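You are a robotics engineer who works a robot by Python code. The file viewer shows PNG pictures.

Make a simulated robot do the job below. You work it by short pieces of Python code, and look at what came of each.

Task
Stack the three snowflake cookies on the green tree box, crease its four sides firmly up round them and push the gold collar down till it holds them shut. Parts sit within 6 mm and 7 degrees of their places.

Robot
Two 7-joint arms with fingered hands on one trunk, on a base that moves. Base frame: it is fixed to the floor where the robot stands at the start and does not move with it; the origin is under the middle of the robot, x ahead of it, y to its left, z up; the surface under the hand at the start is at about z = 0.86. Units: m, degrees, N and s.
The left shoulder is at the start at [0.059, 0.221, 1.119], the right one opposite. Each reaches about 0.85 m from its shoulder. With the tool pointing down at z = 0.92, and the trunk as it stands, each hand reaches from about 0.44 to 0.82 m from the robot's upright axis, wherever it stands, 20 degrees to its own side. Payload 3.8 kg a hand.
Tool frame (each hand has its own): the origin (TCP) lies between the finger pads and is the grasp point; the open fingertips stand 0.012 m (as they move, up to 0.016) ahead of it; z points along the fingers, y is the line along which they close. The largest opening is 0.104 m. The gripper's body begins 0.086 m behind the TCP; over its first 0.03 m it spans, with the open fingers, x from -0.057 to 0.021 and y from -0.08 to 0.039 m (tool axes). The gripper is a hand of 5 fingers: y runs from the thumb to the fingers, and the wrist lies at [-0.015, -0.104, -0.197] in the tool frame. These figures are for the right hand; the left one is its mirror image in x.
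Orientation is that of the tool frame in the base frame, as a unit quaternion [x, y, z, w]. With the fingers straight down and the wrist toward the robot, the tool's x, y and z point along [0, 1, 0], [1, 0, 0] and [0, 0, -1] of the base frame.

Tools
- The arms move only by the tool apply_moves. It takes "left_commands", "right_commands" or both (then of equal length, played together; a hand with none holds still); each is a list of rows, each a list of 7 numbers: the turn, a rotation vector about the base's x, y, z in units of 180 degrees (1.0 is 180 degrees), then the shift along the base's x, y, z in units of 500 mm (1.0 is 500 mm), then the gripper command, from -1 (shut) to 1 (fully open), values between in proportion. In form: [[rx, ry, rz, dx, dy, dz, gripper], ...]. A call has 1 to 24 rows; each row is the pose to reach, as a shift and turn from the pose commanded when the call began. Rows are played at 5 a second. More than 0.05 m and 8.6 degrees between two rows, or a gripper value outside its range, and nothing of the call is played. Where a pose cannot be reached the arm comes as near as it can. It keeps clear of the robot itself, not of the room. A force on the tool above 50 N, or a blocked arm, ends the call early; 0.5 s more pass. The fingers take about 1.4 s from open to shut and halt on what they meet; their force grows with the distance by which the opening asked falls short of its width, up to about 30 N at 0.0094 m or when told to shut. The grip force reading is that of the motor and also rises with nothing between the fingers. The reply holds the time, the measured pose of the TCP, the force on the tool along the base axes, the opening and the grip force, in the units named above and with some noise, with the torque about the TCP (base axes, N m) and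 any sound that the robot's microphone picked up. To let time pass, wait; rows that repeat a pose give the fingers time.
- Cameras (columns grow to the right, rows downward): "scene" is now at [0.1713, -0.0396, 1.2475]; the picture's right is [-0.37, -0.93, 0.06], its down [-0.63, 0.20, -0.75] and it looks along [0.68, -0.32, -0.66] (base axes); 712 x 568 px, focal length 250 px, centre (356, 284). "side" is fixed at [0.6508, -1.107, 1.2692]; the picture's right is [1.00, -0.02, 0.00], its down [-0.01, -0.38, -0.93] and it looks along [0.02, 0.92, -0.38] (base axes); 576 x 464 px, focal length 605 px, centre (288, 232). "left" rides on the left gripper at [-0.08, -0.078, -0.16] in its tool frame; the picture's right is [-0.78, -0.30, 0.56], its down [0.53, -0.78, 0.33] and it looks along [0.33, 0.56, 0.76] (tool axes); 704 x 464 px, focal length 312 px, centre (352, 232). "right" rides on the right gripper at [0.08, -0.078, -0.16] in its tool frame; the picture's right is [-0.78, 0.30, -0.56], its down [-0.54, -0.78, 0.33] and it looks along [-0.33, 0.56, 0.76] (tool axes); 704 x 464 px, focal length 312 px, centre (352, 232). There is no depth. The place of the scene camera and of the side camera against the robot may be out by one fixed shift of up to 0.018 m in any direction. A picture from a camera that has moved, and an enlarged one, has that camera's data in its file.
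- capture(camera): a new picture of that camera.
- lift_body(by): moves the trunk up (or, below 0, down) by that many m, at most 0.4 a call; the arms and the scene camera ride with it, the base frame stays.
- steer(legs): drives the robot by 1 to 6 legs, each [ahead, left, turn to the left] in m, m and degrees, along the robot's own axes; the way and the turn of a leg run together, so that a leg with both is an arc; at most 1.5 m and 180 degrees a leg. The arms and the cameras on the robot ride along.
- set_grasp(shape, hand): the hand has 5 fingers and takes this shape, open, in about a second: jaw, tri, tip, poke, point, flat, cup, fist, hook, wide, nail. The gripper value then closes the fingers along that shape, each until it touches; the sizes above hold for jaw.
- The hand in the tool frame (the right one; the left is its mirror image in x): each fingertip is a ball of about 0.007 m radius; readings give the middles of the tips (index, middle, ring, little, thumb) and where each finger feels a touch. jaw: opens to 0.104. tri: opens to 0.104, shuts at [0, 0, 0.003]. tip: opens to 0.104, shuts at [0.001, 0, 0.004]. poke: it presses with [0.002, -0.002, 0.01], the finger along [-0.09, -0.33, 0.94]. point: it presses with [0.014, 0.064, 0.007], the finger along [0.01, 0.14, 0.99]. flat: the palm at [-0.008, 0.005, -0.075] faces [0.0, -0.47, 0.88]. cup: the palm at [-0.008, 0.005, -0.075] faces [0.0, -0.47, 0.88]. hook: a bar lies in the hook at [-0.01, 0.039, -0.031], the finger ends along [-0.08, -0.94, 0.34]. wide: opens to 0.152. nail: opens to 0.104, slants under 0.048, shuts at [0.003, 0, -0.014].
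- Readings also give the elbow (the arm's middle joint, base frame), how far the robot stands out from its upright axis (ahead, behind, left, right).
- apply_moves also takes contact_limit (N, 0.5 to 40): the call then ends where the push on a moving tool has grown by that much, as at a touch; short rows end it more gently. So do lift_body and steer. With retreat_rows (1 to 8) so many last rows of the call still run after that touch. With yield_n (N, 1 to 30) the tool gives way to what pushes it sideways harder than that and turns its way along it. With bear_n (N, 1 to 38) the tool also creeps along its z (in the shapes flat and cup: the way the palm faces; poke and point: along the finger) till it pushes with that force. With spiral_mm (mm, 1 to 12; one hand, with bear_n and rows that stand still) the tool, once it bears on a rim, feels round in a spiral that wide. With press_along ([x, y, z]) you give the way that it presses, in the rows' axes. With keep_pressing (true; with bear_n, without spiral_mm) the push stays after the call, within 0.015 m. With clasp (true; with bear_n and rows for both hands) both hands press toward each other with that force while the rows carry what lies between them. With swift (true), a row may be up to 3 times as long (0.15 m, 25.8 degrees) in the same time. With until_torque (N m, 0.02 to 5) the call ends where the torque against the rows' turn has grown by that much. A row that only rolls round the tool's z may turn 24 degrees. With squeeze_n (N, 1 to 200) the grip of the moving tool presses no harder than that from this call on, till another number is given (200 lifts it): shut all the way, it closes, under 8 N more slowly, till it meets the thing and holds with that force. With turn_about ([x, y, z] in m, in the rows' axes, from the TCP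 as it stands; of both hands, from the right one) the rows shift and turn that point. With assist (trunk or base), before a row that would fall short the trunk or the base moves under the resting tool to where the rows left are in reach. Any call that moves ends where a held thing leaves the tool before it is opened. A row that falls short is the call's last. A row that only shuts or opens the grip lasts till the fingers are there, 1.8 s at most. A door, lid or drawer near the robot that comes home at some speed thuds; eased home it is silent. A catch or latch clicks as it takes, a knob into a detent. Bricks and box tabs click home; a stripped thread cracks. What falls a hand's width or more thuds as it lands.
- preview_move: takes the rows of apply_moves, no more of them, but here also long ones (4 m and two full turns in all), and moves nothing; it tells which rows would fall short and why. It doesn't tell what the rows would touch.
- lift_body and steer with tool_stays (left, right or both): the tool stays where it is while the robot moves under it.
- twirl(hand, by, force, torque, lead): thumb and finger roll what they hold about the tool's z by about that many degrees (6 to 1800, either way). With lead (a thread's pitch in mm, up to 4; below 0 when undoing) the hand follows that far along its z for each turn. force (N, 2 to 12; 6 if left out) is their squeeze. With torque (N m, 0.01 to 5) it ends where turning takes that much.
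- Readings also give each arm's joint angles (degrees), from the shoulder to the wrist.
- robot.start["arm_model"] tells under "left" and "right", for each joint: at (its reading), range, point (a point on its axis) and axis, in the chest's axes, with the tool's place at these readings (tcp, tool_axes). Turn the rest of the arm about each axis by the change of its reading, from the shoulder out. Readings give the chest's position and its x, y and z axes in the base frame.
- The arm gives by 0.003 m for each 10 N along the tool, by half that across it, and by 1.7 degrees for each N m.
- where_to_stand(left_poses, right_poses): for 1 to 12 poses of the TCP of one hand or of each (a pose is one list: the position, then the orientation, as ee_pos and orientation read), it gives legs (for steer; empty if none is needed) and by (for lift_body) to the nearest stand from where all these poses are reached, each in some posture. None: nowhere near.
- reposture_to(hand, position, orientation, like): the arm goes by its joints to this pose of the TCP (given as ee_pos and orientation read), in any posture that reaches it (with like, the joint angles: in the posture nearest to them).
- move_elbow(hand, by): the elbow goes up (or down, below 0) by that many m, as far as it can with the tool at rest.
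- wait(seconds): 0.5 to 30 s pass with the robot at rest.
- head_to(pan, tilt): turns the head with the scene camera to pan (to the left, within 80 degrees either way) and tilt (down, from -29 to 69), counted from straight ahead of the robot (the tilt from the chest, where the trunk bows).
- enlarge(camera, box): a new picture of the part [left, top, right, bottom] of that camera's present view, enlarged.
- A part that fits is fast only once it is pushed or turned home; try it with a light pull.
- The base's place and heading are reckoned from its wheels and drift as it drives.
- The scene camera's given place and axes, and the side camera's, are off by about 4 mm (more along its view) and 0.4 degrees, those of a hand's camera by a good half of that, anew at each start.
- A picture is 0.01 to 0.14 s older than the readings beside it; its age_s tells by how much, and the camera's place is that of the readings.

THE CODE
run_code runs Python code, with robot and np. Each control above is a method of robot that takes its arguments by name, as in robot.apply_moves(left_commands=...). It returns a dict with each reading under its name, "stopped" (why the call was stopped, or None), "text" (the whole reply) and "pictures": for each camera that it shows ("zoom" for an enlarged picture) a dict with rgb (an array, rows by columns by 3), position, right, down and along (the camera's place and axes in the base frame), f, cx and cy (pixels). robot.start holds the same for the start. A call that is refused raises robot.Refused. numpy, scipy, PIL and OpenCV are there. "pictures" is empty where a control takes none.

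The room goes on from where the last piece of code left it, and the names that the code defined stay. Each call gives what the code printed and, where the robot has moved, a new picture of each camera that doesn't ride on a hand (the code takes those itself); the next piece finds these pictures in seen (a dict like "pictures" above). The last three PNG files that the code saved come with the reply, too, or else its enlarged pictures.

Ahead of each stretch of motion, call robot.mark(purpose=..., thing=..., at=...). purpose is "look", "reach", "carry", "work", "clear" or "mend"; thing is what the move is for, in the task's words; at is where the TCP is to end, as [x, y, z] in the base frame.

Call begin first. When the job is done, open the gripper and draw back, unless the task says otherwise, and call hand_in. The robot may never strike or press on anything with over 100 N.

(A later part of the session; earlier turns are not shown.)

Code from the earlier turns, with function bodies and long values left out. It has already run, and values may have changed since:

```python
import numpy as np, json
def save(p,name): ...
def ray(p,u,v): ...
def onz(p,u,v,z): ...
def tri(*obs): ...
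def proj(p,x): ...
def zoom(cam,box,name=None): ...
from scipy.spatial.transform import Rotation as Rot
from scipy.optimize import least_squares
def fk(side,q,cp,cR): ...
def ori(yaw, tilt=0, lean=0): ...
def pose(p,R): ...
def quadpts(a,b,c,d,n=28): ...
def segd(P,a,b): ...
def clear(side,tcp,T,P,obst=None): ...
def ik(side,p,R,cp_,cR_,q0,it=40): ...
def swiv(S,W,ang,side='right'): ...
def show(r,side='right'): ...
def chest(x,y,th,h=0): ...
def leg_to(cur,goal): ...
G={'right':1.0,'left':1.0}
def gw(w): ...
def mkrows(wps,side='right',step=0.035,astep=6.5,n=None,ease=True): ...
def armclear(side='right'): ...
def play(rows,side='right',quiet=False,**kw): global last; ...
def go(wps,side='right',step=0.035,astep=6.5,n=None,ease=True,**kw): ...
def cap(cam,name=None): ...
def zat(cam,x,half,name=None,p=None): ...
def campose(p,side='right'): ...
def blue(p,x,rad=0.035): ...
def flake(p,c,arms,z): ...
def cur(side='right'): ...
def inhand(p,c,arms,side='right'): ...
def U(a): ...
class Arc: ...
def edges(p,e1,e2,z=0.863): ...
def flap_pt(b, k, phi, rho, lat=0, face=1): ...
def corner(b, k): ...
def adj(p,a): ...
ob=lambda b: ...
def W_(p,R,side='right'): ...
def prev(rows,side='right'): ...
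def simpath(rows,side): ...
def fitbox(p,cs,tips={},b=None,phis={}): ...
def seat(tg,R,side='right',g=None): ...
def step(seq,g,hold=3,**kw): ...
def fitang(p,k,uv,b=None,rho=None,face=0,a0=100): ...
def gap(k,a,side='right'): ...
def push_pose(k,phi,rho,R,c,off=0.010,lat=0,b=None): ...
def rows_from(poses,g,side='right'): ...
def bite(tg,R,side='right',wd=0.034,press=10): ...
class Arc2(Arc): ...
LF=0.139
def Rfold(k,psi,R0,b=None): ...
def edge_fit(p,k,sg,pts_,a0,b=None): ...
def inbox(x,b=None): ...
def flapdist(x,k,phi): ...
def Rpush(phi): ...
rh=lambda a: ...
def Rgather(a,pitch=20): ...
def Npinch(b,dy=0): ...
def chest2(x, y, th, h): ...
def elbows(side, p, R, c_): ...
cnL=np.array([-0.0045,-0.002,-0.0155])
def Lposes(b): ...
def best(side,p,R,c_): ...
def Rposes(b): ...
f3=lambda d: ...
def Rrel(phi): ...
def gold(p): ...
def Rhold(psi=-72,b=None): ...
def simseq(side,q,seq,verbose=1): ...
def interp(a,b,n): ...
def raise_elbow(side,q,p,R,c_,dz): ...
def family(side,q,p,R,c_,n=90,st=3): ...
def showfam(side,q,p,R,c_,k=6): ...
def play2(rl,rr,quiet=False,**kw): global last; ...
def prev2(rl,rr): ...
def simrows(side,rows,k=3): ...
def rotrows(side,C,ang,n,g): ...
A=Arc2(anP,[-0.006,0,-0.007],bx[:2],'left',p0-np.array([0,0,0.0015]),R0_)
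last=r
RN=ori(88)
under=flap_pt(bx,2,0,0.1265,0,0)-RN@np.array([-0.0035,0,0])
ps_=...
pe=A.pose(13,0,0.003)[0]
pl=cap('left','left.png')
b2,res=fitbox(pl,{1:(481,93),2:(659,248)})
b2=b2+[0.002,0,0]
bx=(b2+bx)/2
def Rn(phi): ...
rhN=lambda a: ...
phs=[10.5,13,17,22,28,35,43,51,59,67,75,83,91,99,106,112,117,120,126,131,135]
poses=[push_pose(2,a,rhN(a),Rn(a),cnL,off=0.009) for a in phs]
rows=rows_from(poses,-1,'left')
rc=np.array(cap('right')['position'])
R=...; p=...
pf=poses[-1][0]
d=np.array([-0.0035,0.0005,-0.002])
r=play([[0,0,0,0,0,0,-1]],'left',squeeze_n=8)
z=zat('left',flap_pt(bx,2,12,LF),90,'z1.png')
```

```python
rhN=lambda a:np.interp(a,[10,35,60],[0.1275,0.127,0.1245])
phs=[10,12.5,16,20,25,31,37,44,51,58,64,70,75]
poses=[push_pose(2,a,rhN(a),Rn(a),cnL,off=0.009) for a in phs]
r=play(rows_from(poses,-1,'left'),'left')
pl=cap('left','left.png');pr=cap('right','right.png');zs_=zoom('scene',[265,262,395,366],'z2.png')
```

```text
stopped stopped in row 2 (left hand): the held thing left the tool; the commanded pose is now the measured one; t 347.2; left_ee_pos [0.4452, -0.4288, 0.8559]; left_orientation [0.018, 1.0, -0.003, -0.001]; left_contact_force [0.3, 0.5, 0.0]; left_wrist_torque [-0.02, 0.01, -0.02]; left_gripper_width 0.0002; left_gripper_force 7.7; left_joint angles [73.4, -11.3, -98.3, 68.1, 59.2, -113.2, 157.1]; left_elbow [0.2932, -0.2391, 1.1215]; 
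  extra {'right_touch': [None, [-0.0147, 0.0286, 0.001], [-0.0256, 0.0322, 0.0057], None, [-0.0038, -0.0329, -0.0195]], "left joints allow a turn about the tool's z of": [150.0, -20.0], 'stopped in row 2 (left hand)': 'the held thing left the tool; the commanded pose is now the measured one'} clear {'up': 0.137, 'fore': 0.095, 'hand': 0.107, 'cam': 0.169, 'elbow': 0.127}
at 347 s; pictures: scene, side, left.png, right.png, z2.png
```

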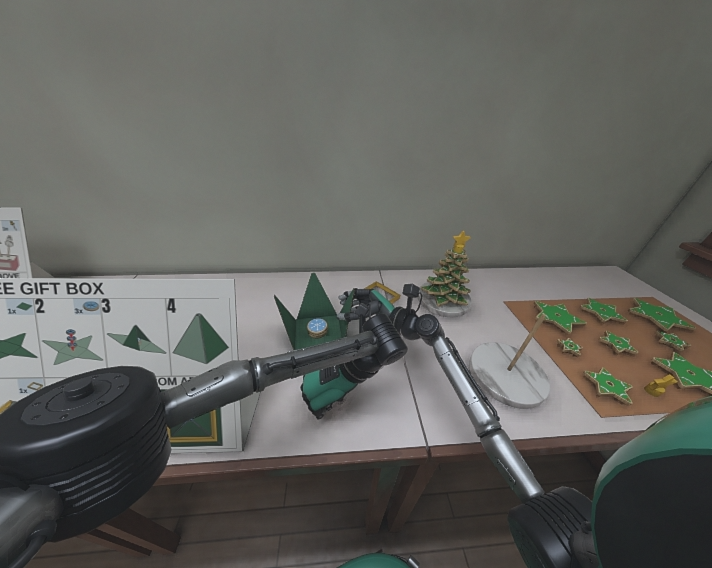

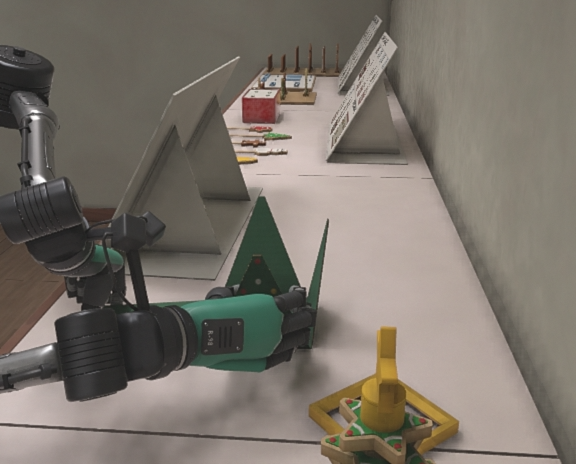

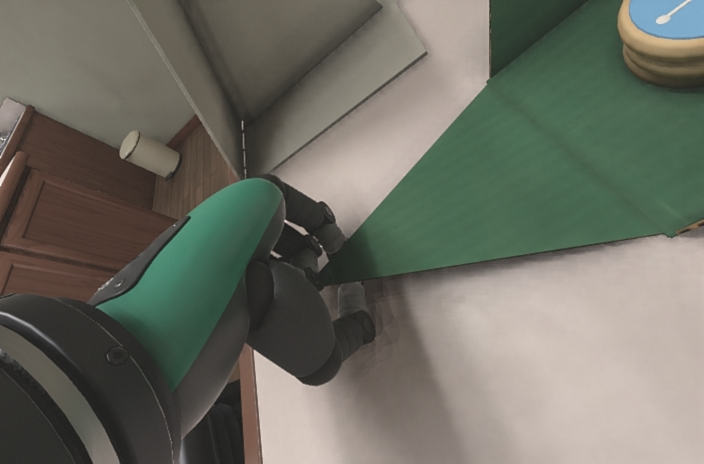

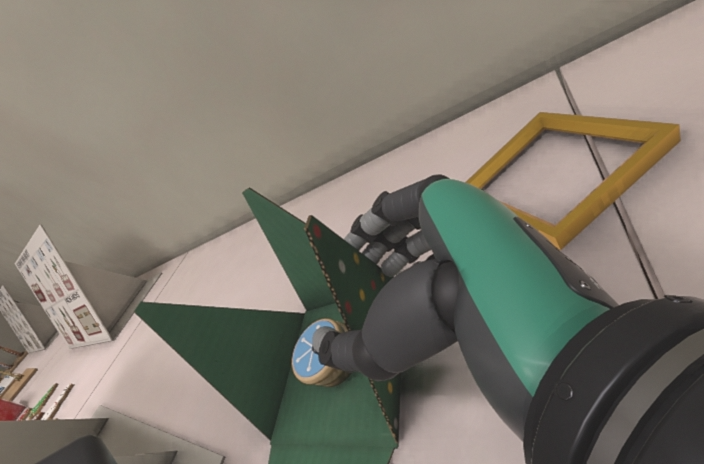

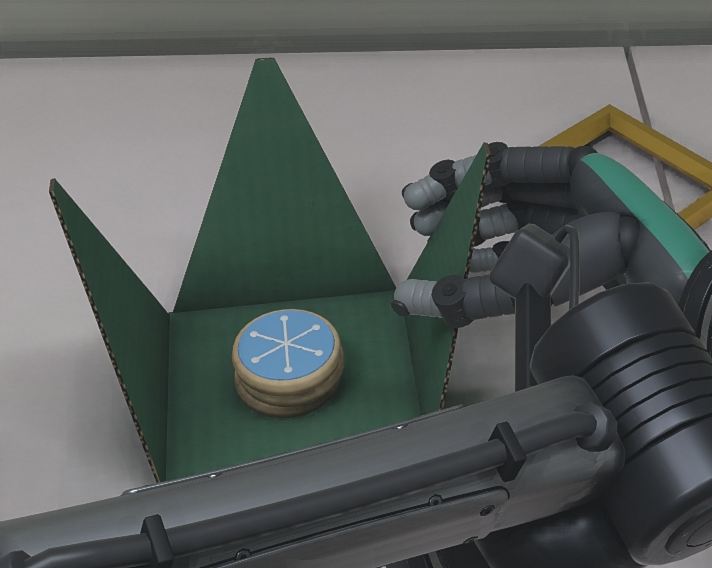

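```python
r=play(rows_from(poses,-1,'left'),'left')
pl=cap('left','left.png');pr=cap('right','right.png');zs_=zoom('scene',[265,262,395,366],'z2.png')
```

```text
stopped None; t 350.3; left_ee_pos [0.5371, -0.4277, 0.9634]; left_orientation [0.153, 0.985, 0.011, 0.078]; left_contact_force [0.1, -1.0, 0.0]; left_wrist_torque [0.02, 0.0, -0.01]; left_gripper_width 0.0002; left_gripper_force 8.3; left_joint angles [87.9, -10.6, -96.8, 68.7, 55.0, -108.4, 140.2]; left_elbow [0.312, -0.2309, 1.1928]; 
  extra {'left_touch': [[-0.0037, 0.0211, -0.0215], None, None, None, None], 'right_touch': [None, [-0.014, 0.0282, 0.0016], [-0.0251, 0.0322, 0.0066], None, [-0.0033, -0.033, -0.017]], "left joints allow a turn about the tool's z of": [120.0, -40.0]} clear {'up': 0.156, 'fore': 0.104, 'hand': 0.092, 'cam': 0.156, 'elbow': 0.146}
at 350 s; pictures: scene, side, left.png, right.png, z2.png
```

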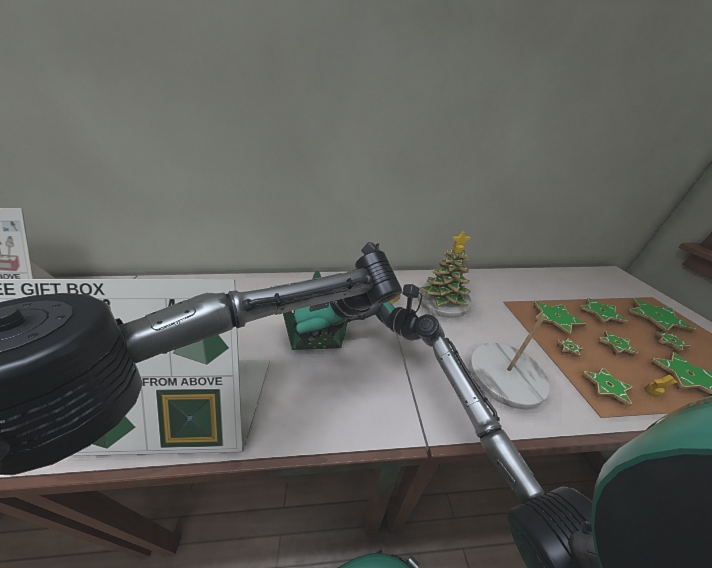

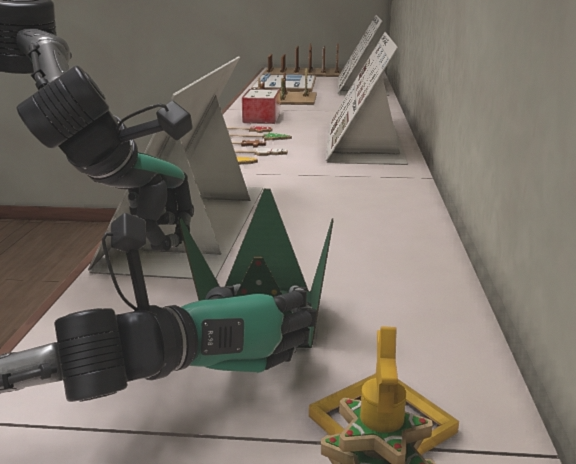

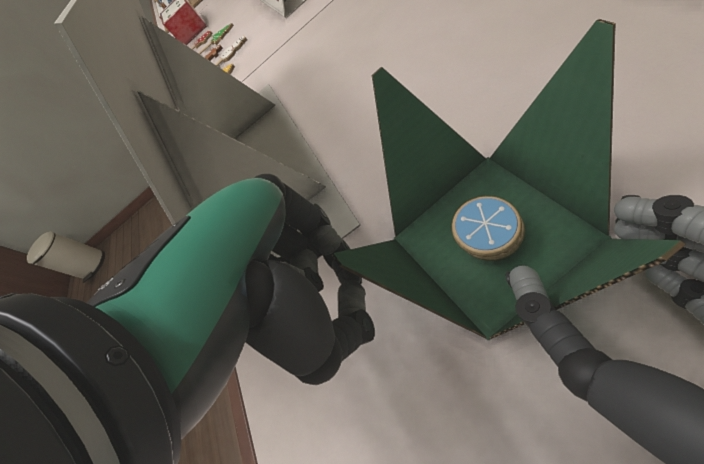

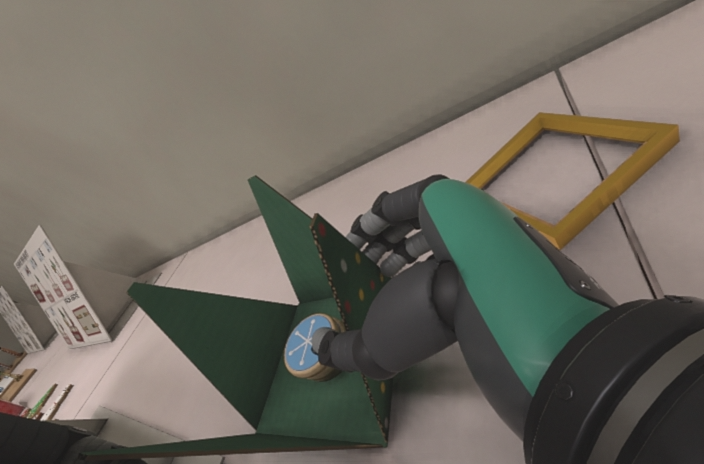

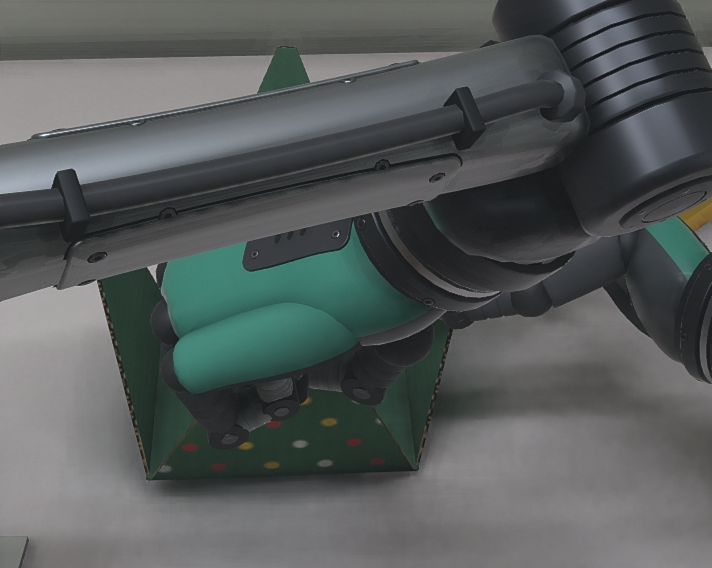

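```python
zl=zat('left',[0.635,-0.425,0.89],130,'z1.png',pl)
for nm,a,b in [('FL',(488,158),(299,304)),('NL',(396,239),(254,433)),('NR',(488,338),(386,447)),('Ftip',(607,22),(254,179)),('Ltip',(378,71),(131,287)),('top',(488,223),(310,346))]:
    print(nm,*[np.round(v,4) for v in tri((pl,*a),(pr,*b))])
print(last['left_fingertips'])
```

```text
FL [ 0.704  -0.3613  0.8677] [0.0017 0.0017]
NL [ 0.5838 -0.3629  0.8764] [0.0009 0.0009]
NR [ 0.5803 -0.4751  0.8578] [0.0011 0.0011]
Ftip [ 0.7283 -0.4313  0.9975] [0.0009 0.0009]
Ltip [ 0.6479 -0.3388  1.0071] [0.0017 0.0017]
top [ 0.6424 -0.4192  0.8894] [0.0006 0.0006]
[[-0.0052, 0.0009, -0.0153], [0.0084, -0.0025, -0.0592], [0.0246, -0.0041, -0.0653], [0.037, -0.005, -0.0715], [-0.0016, -0.0095, -0.0159]]
at 350 s; pictures: z1.png
```

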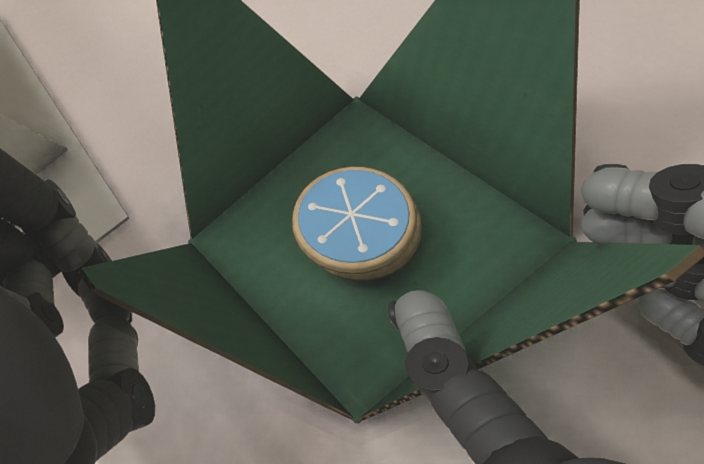

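```python
def rolled(x,b,roll):
    H=flap_pt(b,3,0,0,0,0);return H+Rot.from_rotvec(U(b[2])*np.radians(roll)).apply(x-H)
obs=[(zl,0,(357,98)),(zl,1,(189,242)),(zl,2,(358,420)),(zl,3,(574,240)),(pr,0,(299,304)),(pr,1,(254,433)),(pr,2,(386,447))]
def res_(v):
    b=v[:3];o=[proj(p,rolled(corner(b,k),b,v[3]))-uv for p,k,uv in obs]
    o+=[proj(zl,rolled(flap_pt(b,2,v[4],LF,0,0),b,v[3]))-(90,277),proj(pl,rolled(flap_pt(b,0,81.5,LF,0,0),b,v[3]))-(607,22),proj(pl,rolled(flap_pt(b,1,77,LF,0,0),b,v[3]))-(378,71),proj(pr,rolled(flap_pt(b,0,81.5,LF,0,0),b,v[3]))-(254,179),proj(pr,rolled(flap_pt(b,1,77,LF,0,0),b,v[3]))-(131,287)]
    return np.ravel(o)
f=least_squares(res_,[*bx,4,75]);print(f.x.round(4),f.fun.round(1))
p,R=cur('left');tip=rolled(flap_pt(f.x[:3],2,f.x[4],LF,0,0),f.x[:3],f.x[3]);print(tip,R.T@(tip-p),flap_pt(f.x[:3],2,f.x[4],LF,0,0))
```

```text
[ 0.6406 -0.4202 -2.6302  4.8182 75.2456] [ 3.6 -2.1  4.  -2.2 -0.2 -0.1  3.9 -0.  -2.4  0.2  0.3  1.5 -3.6  2.5
  0.7  0.6 -0.1  0.2 -0.4  0.6 -7.6  0.3 -5.9  3.7]
[ 0.5459 -0.4274  1.0009] [-0.0129  0.0032 -0.0355] [ 0.5465 -0.4159  0.9964]
at 350 s; pictures: none, as the robot has not moved
```

```python
bx=np.array([0.6406,-0.4200,-2.6])
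def Rn(phi):
    psi=np.interp(phi,[75,90,136],[-9.3,-14,-28]);yw=np.interp(phi,[75,100,136],[72.3,73,69])
    return Rfold(2,psi,ori(yw))
cnL=np.array([-0.004,-0.004,-0.0155])
phs=[75,76,78,81,85,90,95,100,105,110,120,128,135]
p,R=cur('left')
poses=[push_pose(2,a,0.1235,Rn(a),cnL,off=0.009) for a in phs]
d0=p-poses[0][0];print(d0)
poses=[(P_+d0*w,R_) for (P_,R_),w in zip(poses,[0.8,0.55,0.3,0.1]+[0]*20)]
rows=rows_from(poses,-1,'left');pv=prev2(rows,[[0,0,0,0,0,0,G['right']]]*len(rows));print(pv[:400])
if pv.startswith('every row'):
    r=play(rows[:10],'left')
    pl=cap('left','left.png');pr=cap('right','right.png');zs_=zoom('side',[180,170,380,370],'z2.png')
```

```text
[-0.0027 -0.0158  0.0005]
every row is in reach
left fingertips at the last pose, as now bent (base frame): [[0.665, -0.415, 0.958], [0.632, -0.414, 0.99], [0.615, -0.409, 0.988], [0.602, -0.406, 0.988], [0.658, -0.425, 0.956]]
right fingertips at the last pose, as now bent (base frame): [[0.678, -0.492, 0.941], [0.677, -0.497, 0.924], [0.676, -0.504, 0.91], [0.675, -0.521, 0.898], [0.614, -0.482, 0.935]]
stopped None; t 352.9; left_ee_pos [0.618, -0.416, 0.9661]; left_orientation [0.157, 0.973, 0.019, 0.171]; left_contact_force [-0.8, 1.0, -1.1]; left_wrist_torque [-0.02, -0.04, 0.02]; left_gripper_width 0.0002; left_gripper_force 8.0; left_joint angles [85.6, -13.0, -95.9, 56.4, 42.4, -98.2, 136.4]; left_elbow [0.3099, -0.2461, 1.1836]; 
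  extra {'right_touch': [None, [-0.0153, 0.0284, 0.0002], [-0.0237, 0.0321, 0.0048], None, [-0.0042, -0.033, -0.0142]], "left joints allow a turn about the tool's z of": [130.0, -20.0]} clear {'up': 0.152, 'fore': 0.08, 'hand': 0.099, 'cam': 0.141, 'elbow': 0.142}
at 353 s; pictures: scene, side, left.png, right.png, z2.png
```

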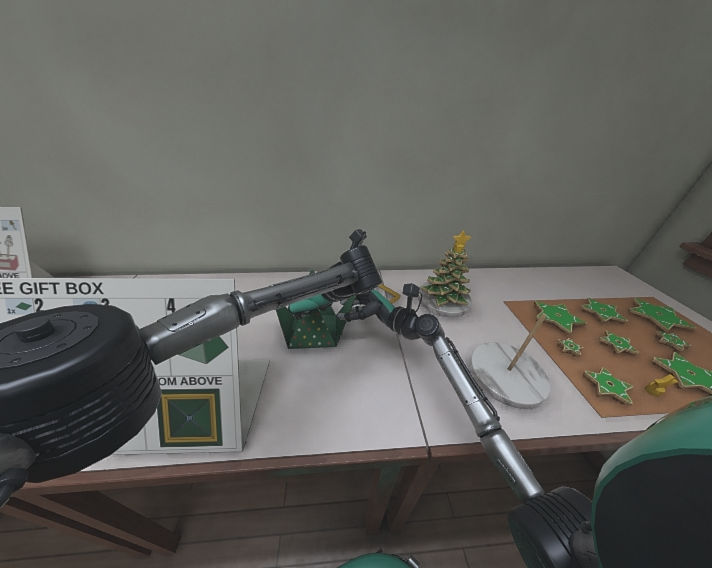

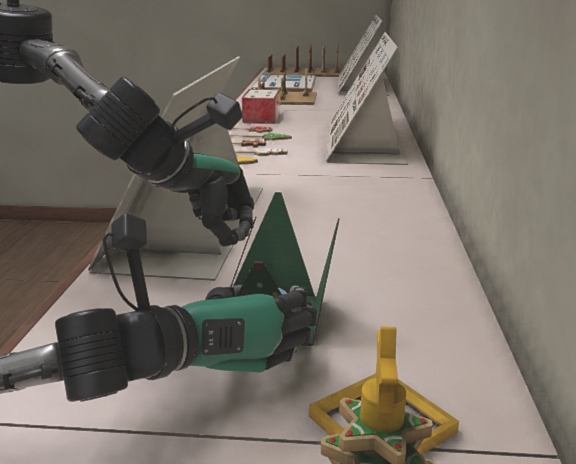

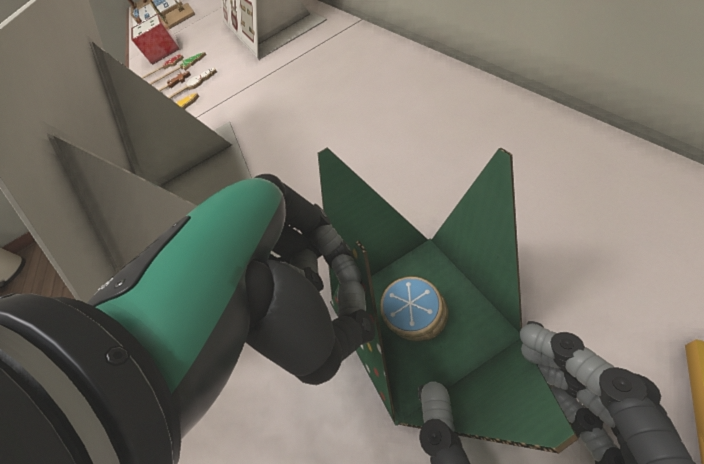

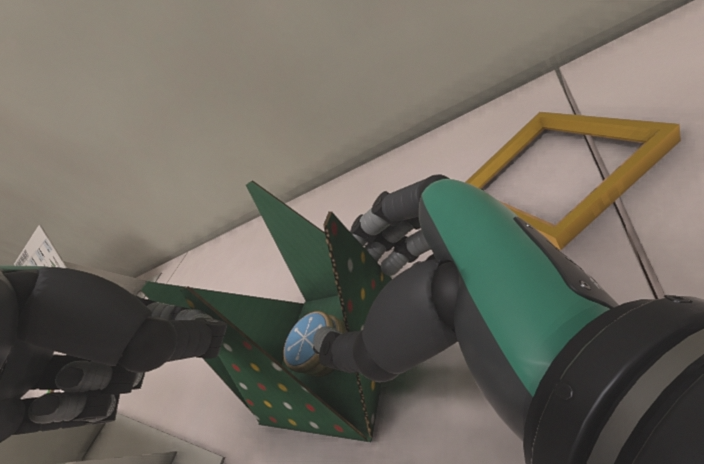

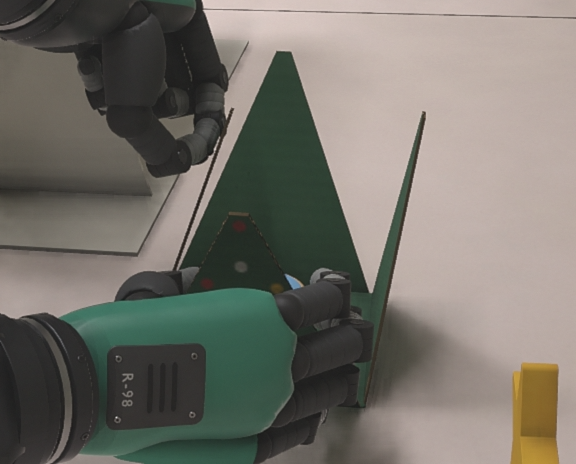

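```python
def boxT(x,v):
    b=v[:3];H=flap_pt(b,3,0,0,0,0);x=H+Rot.from_rotvec(U(b[2])*np.radians(v[3])).apply(x-H)
    H=flap_pt(b,0,0,0,0,0);return H+Rot.from_rotvec(U(b[2]+90)*np.radians(v[4])).apply(x-H)
def fitfull(cor,tips,v0):
    def res_(v):
        b=v[:3];o=[proj(p,boxT(corner(b,k),v))-uv for p,k,uv in cor]+[proj(p,boxT(flap_pt(b,k,v[5+k],LF,0,0),v))-uv for p,k,uv in tips]
        return np.r_[np.ravel(o),0.3*(v[5]-81.5),0.3*(v[6]-77),0.01*(v[7]-v0[7]),0.01*(v[8]-v0[8])]
    f=least_squares(res_,v0);print(f.x.round(4),f.fun.round(1));return f.x
v=fitfull([(pl,0,(430,239)),(pl,3,(520,328)),(pl,2,(396,424)),(pr,0,(305,302)),(pr,1,(259,422)),(pr,2,(368,441))],
 [(pl,0,(506,151)),(pl,1,(323,151)),(pl,2,(360,245)),(pl,3,(568,443)),(pr,0,(250,184)),(pr,1,(145,286)),(pr,2,(189,291)),(pr,3,(329,216))],[*bx,1,0,81.5,77,105,70])
print(inbox(onz(pl,410,303,0.8935),v[:3]),inbox(onz(pl,430,239,0.863),v[:3]))
```

```text
[  0.6465  -0.4129  -4.972   -0.3499   1.8198  80.5471  78.2831 107.4337
  66.8139] [-1.2 -0.4  1.7  6.5  0.3 -1.3 -0.8  0.6  0.6  1.2  1.3 -2.9 -1.1 -2.4
 -0.4  0.7  1.3 -0.5  0.1 -0.2 -1.1 -1.2 -0.4  0.2 -4.2 -3.   0.3  2.7
 -0.3  0.4  0.  -0. ]
[0.0004 0.0005 0.0315] [0.0592 0.0573 0.001 ]
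at 353 s; pictures: none, as the robot has not moved
```

```python
bx=np.array([0.646,-0.413,-5.0])
phs=[108.5,111,114,117.5,121,124.5,127.5,130]
p,R=cur('left')
poses=[push_pose(2,a,0.1235,Rn(a),cnL,off=0.009) for a in phs]
d0=p-push_pose(2,107,0.1235,R,cnL,off=0.009)[0];print(d0)
poses=[(P_+d0*w,R_) for (P_,R_),w in zip(poses,[0.85,0.65,0.45,0.25,0.1]+[0]*20)]
rl=rows_from(poses,-1,'left')
u=0.5-0.5*np.cos(np.pi*np.minimum(1,np.arange(1,9)/6))
rr=[[0,0,0,0.001*t/.5,0.012*t/.5,0.003*t/.5,G['right']] for t in u]
pv=prev2(rl,rr);print(pv[:400])
if pv.startswith('every row'):
    r=play2(rl,rr);print(r.get('right_touch'),r.get('left_touch'))
    pl=cap('left','left.png');pr=cap('right','right.png');zs_=zoom('side',[180,170,380,370],'z2.png')
```

```text
[ 0.0007 -0.0087 -0.0012]
every row is in reach
left fingertips at the last pose, as now bent (base frame): [[0.662, -0.409, 0.964], [0.63, -0.406, 0.997], [0.613, -0.402, 0.995], [0.6, -0.398, 0.995], [0.655, -0.418, 0.962]]
right fingertips at the last pose, as now bent (base frame): [[0.679, -0.48, 0.944], [0.678, -0.485, 0.927], [0.678, -0.493, 0.913], [0.676, -0.509, 0.901], [0.615, -0.47, 0.938]]
stopped None; t 355.0; left_ee_pos [0.6622, -0.4089, 0.9489]; left_orientation [0.174, 0.958, 0.015, 0.227]; left_contact_force [0.0, 0.7, -0.9]; left_wrist_torque [0.02, -0.02, -0.01]; left_gripper_width 0.0002; left_gripper_force 8.0; left_joint angles [81.6, -15.9, -95.7, 45.8, 33.9, -87.4, 135.0]; left_elbow [0.3035, -0.2573, 1.1665]; 
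stopped None; t 355.0; right_ee_pos [0.6468, -0.4794, 0.9396]; right_orientation [0.616, 0.501, 0.471, -0.385]; right_contact_force [0.6, 0.1, -0.1]; right_wrist_torque [-0.01, -0.01, -0.04]; right_gripper_width 0.05; right_gripper_force 0.1; right_joint angles [9.2, 12.1, 4.1, 94.0, 67.5, -38.7, 24.7]; right_elbow [0.1826, -0.6906, 0.946]; 
{'up': 0.147, 'fore': 0.065, 'hand': 0.116, 'cam': 0.144, 'elbow': 0.137} {'up': 0.393, 'fore': 0.304, 'hand': 0.218, 'cam': 0.262, 'elbow': 0.383}
[None, [-0.0151, 0.028, 0.0015], [-0.0255, 0.0318, 0.0056], None, [-0.0042, -0.0314, -0.0121]] None
at 355 s; pictures: scene, side, left.png, right.png, z2.png
```

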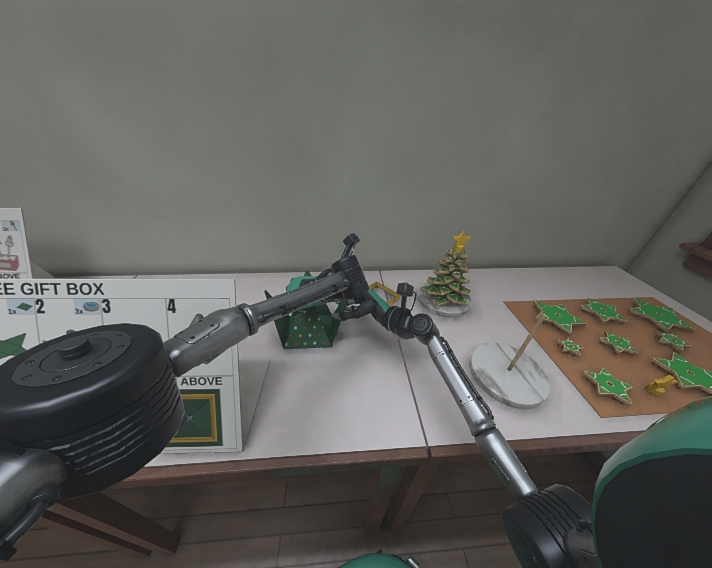

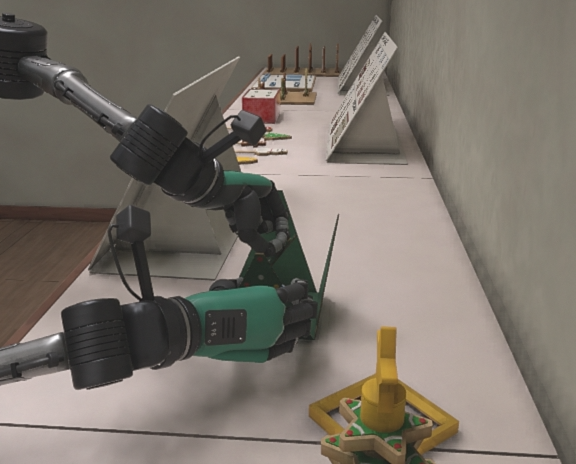

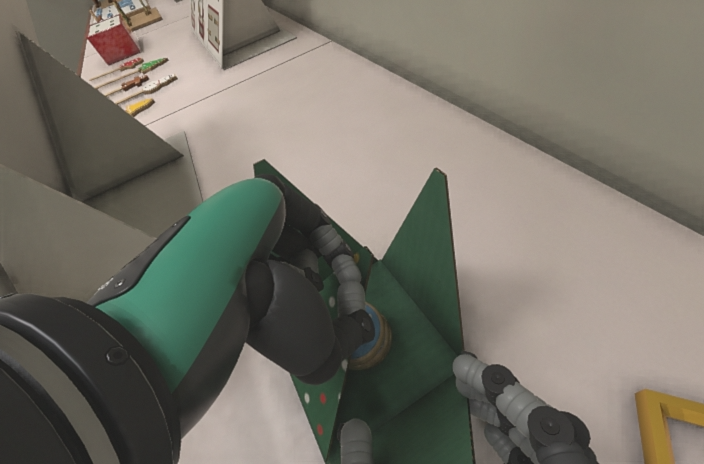

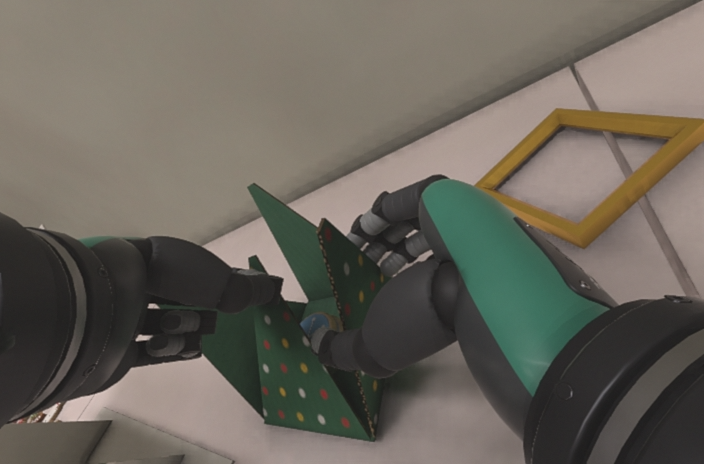

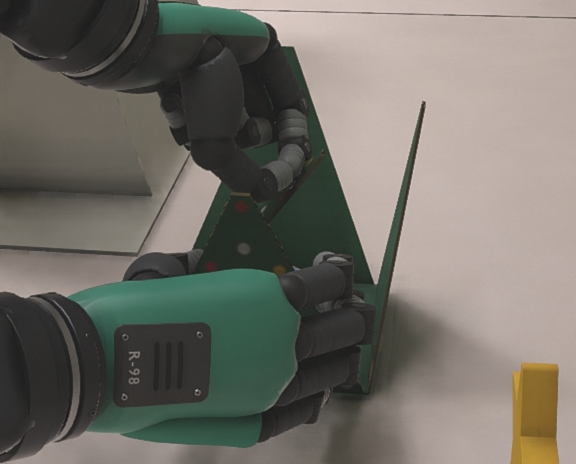

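```python
v=fitfull([(pl,0,(380,261)),(pr,0,(308,302)),(pr,1,(264,423)),(pr,2,(372,441))],
 [(pl,0,(439,171)),(pl,1,(259,163)),(pl,2,(368,250)),(pr,0,(251,186)),(pr,2,(254,258)),(pr,3,(324,223))],[*bx,0,0,81.5,77,130,70])
zr=zat('right',[0.645,-0.40,0.90],70,'z1.png',pr);zl=zat('left',[0.645,-0.40,0.90],80,'z2.png',pl)
p,R=cur('left');print(R.T@(flap_pt(v[:3],2,v[7],LF,0,0)-p))
```

```text
[  0.6494  -0.4017  -5.4074  -1.2635   1.5778  80.9355  76.2758 129.3277
  67.9701] [-1.1  0.5  0.   1.8  0.5  0.6  0.1 -1.5  0.7  0.9  0.2 -0.1  1.4 -0.5
  0.2  0.9 -2.  -1.2  0.1  1.4 -0.2 -0.2 -0.  -0. ]
[-0.0188  0.0104 -0.0115]
at 355 s; pictures: z1.png, z2.png
```

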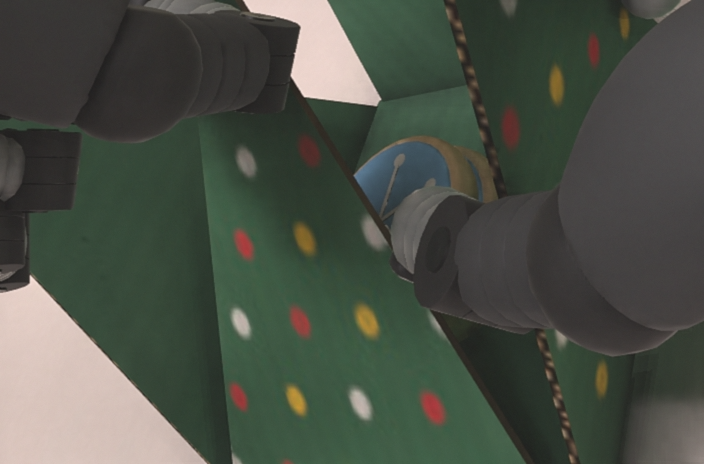

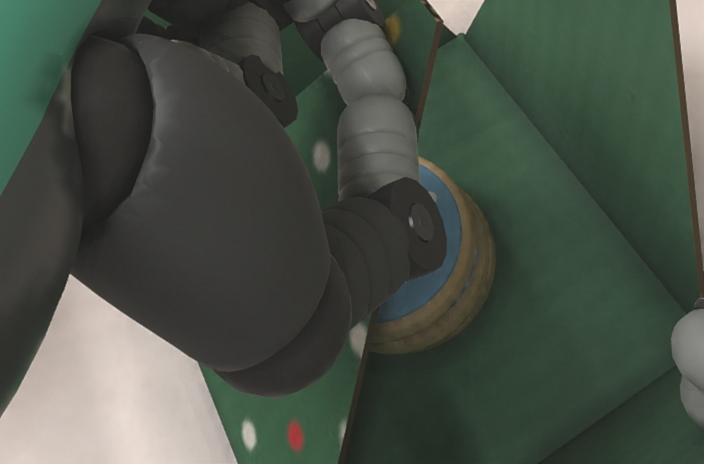

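```python
bx=np.array([0.6494,-0.402,-5.4])
p,R=cur('left')
d0=p-push_pose(2,129.5,0.1235,R,cnL,off=0.009)[0];print(d0)
poses=[push_pose(2,a,0.1235,Rn(a),cnL,off=0.009) for a in (131,132.5,133.5,134)]
poses=[(P_+d0-U(bx[2]+90)*(d0@U(bx[2]+90))*w,R_) for (P_,R_),w in zip(poses,[0.1,0.2,0.3,0.35])]
r=play(rows_from(poses,-1,'left'),'left')
r=robot.wait(seconds=9);last=r;print(r['left_mean force'],r['right_mean force'],r.get('left_touch'),r.get('right_touch'))
pl=cap('left','left.png');pr=cap('right','right.png');zl=zat('left',[0.645,-0.40,0.90],80,'z2.png',pl)
```

```text
[-0.0024 -0.0095  0.0021]
stopped None; t 356.3; left_ee_pos [0.6715, -0.4065, 0.9428]; left_orientation [0.172, 0.956, 0.024, 0.236]; left_contact_force [-0.1, 0.4, 0.3]; left_wrist_torque [0.0, 0.01, -0.01]; left_gripper_width 0.0002; left_gripper_force 7.9; left_joint angles [80.7, -17.9, -96.4, 41.4, 32.6, -85.3, 134.9]; left_elbow [0.3044, -0.271, 1.1605]; 
  extra {"left joints allow a turn about the tool's z of": [180.0, -10.0]} clear {'up': 0.146, 'fore': 0.066, 'hand': 0.121, 'cam': 0.148, 'elbow': 0.136}
[-0.2, 0.03, 0.33] [0.1, -0.03, 0.03] None None
at 365 s; pictures: scene, side, left.png, right.png, z2.png
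```

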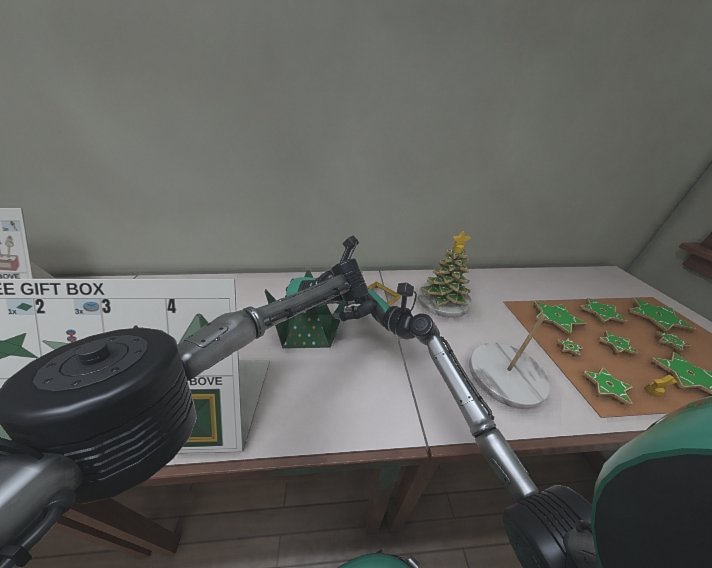

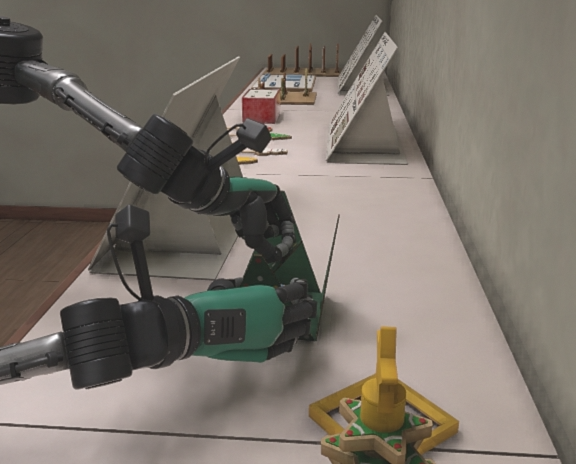

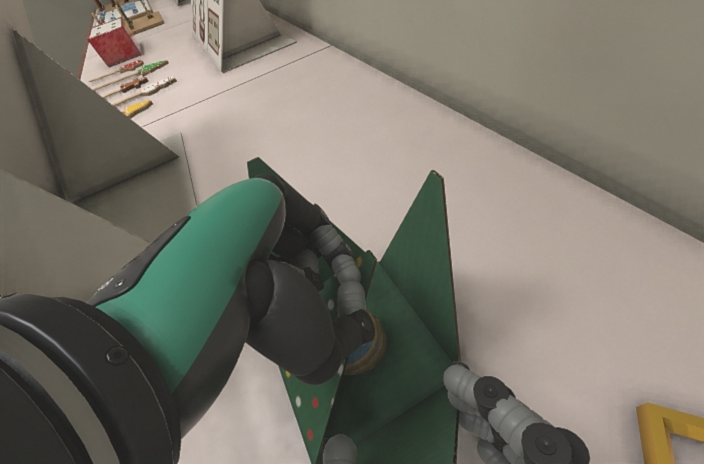

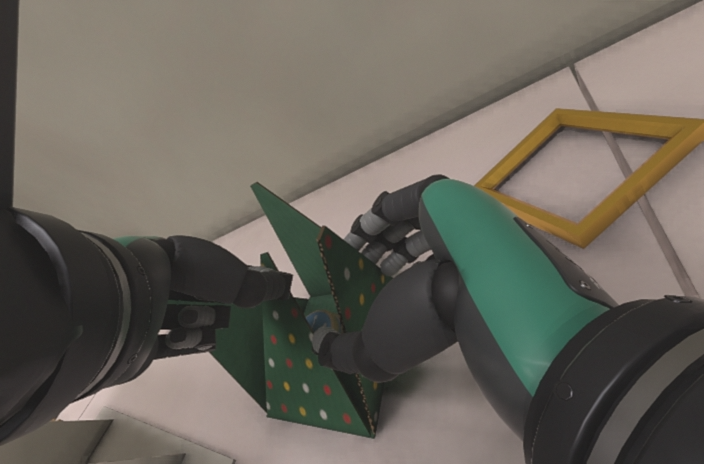

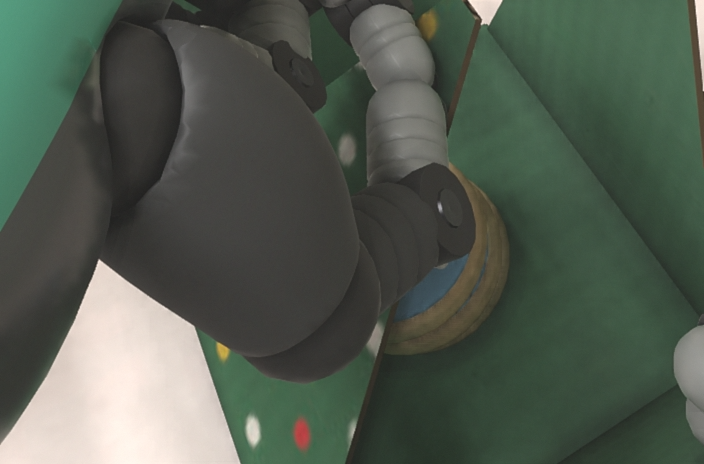

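```python
v=fitfull([(pl,0,(377,261)),(pr,1,(268,417)),(pr,2,(373,437))],
 [(pl,0,(435,173)),(pl,1,(254,160)),(pl,2,(371,255)),(pr,0,(254,184)),(pr,2,(266,256)),(pr,3,(323,232))],[*bx,0,0,81.5,77,130,70])
zr=zat('right',[0.645,-0.44,0.93],95,'z1.png',pr)
```

```text
[  0.6511  -0.4021  -7.4539  -0.5358   0.3419  81.466   78.8547 132.748
  69.2724] [ 0.5  2.  -0.1 -0.6  0.4  0.6  0.5 -0.  -1.5  0.6  0.8 -1.7 -0.1  1.1
 -1.6 -3.   0.   0.8 -0.   0.6  0.  -0. ]
at 365 s; pictures: z1.png
```

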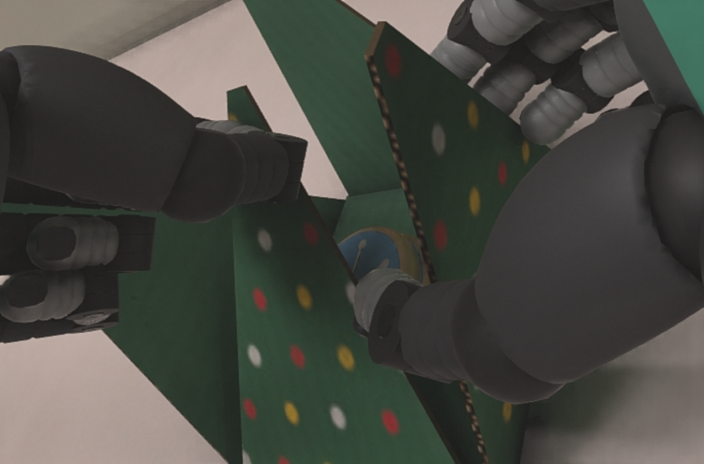

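```python
bx=np.array([0.651,-0.402,-7.2])
p,R=cur('left')
d0=p-push_pose(2,132.7,0.1235,R,cnL,off=0.009)[0];print(d0)
def Rn2(phi):
    psi=np.interp(phi,[70,90,133],[-18,-20,-27]);yw=np.interp(phi,[70,133],[64,69.3])
    return Rfold(2,psi,ori(yw))
phs=[131,127,121,114,106,98,91,85,80,76,73,70]
poses=[push_pose(2,a,0.1235,Rn2(a),cnL,off=0.009) for a in phs]
poses=[(P_+d0*np.interp(a,[80,130],[0.6,1]),R_) for (P_,R_),a in zip(poses,phs)]
rows=rows_from(poses,-1,'left');pv=prev2(rows,[[0,0,0,0,0,0,G['right']]]*len(rows));print(pv[:100]);simrows('left',rows,4)
if pv.startswith('every row'):
    robot.mark(purpose='clear',thing='near side of the tree box',at=[float(v) for v in poses[-1][0]])
    r=play(rows,'left')
    pl=cap('left','left.png');pr=cap('right','right.png');zl=zat('left',[0.645,-0.40,0.92],150,'z2.png',pl)
```

```text
[-0.0025 -0.0071 -0.0023]
every row is in reach
left fingertips at the last pose, as now bent (base frame): [[0.544, -0.387, 0
[ 0.669 -0.407  0.944] [ 81. -16. -96.  44.  33. -85. 135.] [ 0.3  -0.26  1.16] [ 0.53 -0.49  1.1 ] 0.0 card 0.063 tree 0.293
[ 0.62  -0.399  0.966] [ 84.  -6. -94.  66.  36. -97. 136.] [ 0.31 -0.21  1.17] [ 0.49 -0.48  1.13] 0.0 card 0.067 tree 0.316
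[ 0.564 -0.39   0.965] [  83.    1.  -94.   82.   38. -104.  138.] [ 0.31 -0.17  1.17] [ 0.45 -0.47  1.14] 0.0 card 0.055 tree 0.335
[ 0.544 -0.388  0.958] [  83.    3.  -95.   87.   39. -106.  139.] [ 0.31 -0.16  1.17] [ 0.43 -0.47  1.13] 0.0 card 0.049 tree 0.338
stopped None; t 368.1; left_ee_pos [0.5432, -0.3866, 0.9602]; left_orientation [0.226, 0.962, 0.015, 0.154]; left_contact_force [-0.4, -0.1, 0.6]; left_wrist_torque [0.03, 0.0, -0.02]; left_gripper_width 0.0002; left_gripper_force 8.3; left_joint angles [82.3, 3.4, -93.7, 87.8, 38.1, -106.5, 138.4]; left_elbow [0.3074, -0.161, 1.1668]; 
  extra {"left joints allow a turn about the tool's z of": [270.0, -50.0]} clear {'up': 0.155, 'fore': 0.088, 'hand': 0.047, 'cam': 0.11, 'elbow': 0.145}
at 368 s; pictures: scene, side, left.png, right.png, z2.png
```

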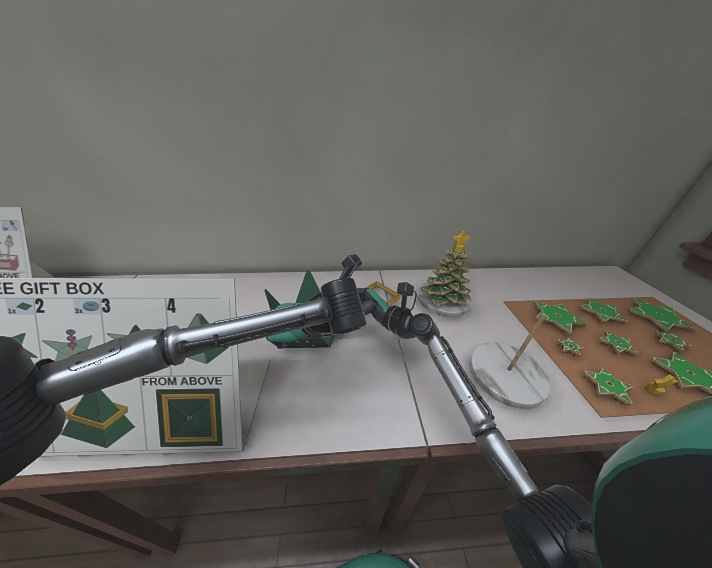

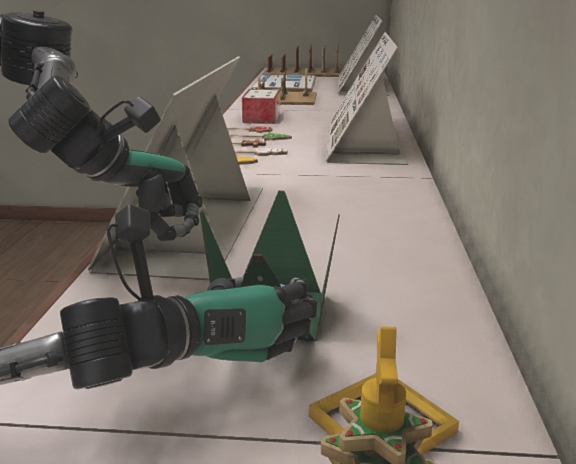

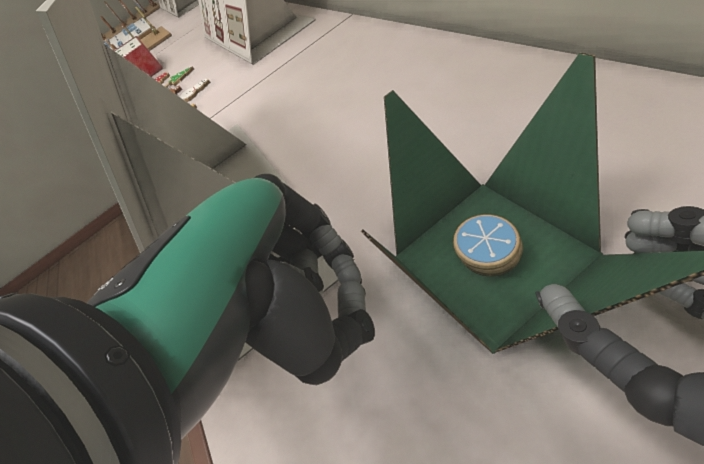

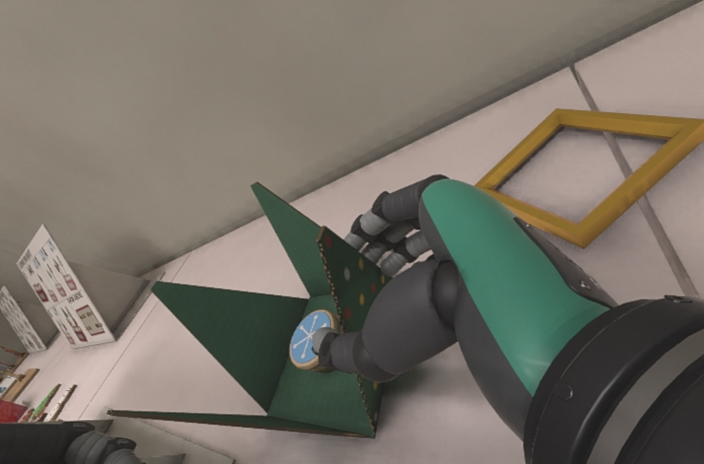

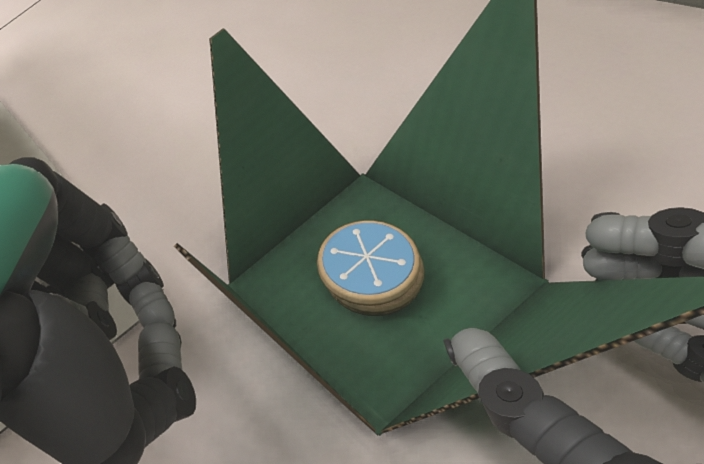

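```python
v=fitfull([(zl,0,(363,176)),(zl,1,(230,286)),(zl,2,(380,432)),(zl,3,(546,282)),(pr,0,(308,298)),(pr,1,(268,417)),(pr,2,(373,437))],
 [(pl,0,(587,55)),(zl,1,(217,33)),(zl,2,(179,247)),(pr,0,(254,184)),(pr,1,(155,285)),(pr,2,(109,413)),(pr,3,(323,232))],[*bx,0,0,81.5,77,80,70])
b2,res=fitbox(zl,{0:(363,176),1:(230,286),2:(380,432),3:(546,282)});print(b2,res)
print('top',inbox(onz(zl,366,257,0.8935),b2))
zc=zat('left',[0.651,-0.402,0.88],45,'z1.png',pl)
```

```text
[ 0.6507 -0.4006 -7.3659 -1.0286  0.5994 80.7206 76.1914 77.5756 68.2767] [ 1.  -0.   0.2 -0.6  0.5 -0.9  1.5 -1.7  2.4  1.8 -0.9  0.4 -1.8  1.
  0.  -1.7  0.9 -0.   2.7 -1.4 -0.1  1.6 -0.7  2.8 -2.2  2.6  0.   1.1
 -0.2 -0.2 -0.  -0. ]
[ 0.6499 -0.4007 -7.2901] [ 0.1 -1.3 -1.  -0.2 -0.3  1.1  0.6 -0.7]
top [-0.002   0.0009  0.0315]
at 368 s; pictures: z1.png
```

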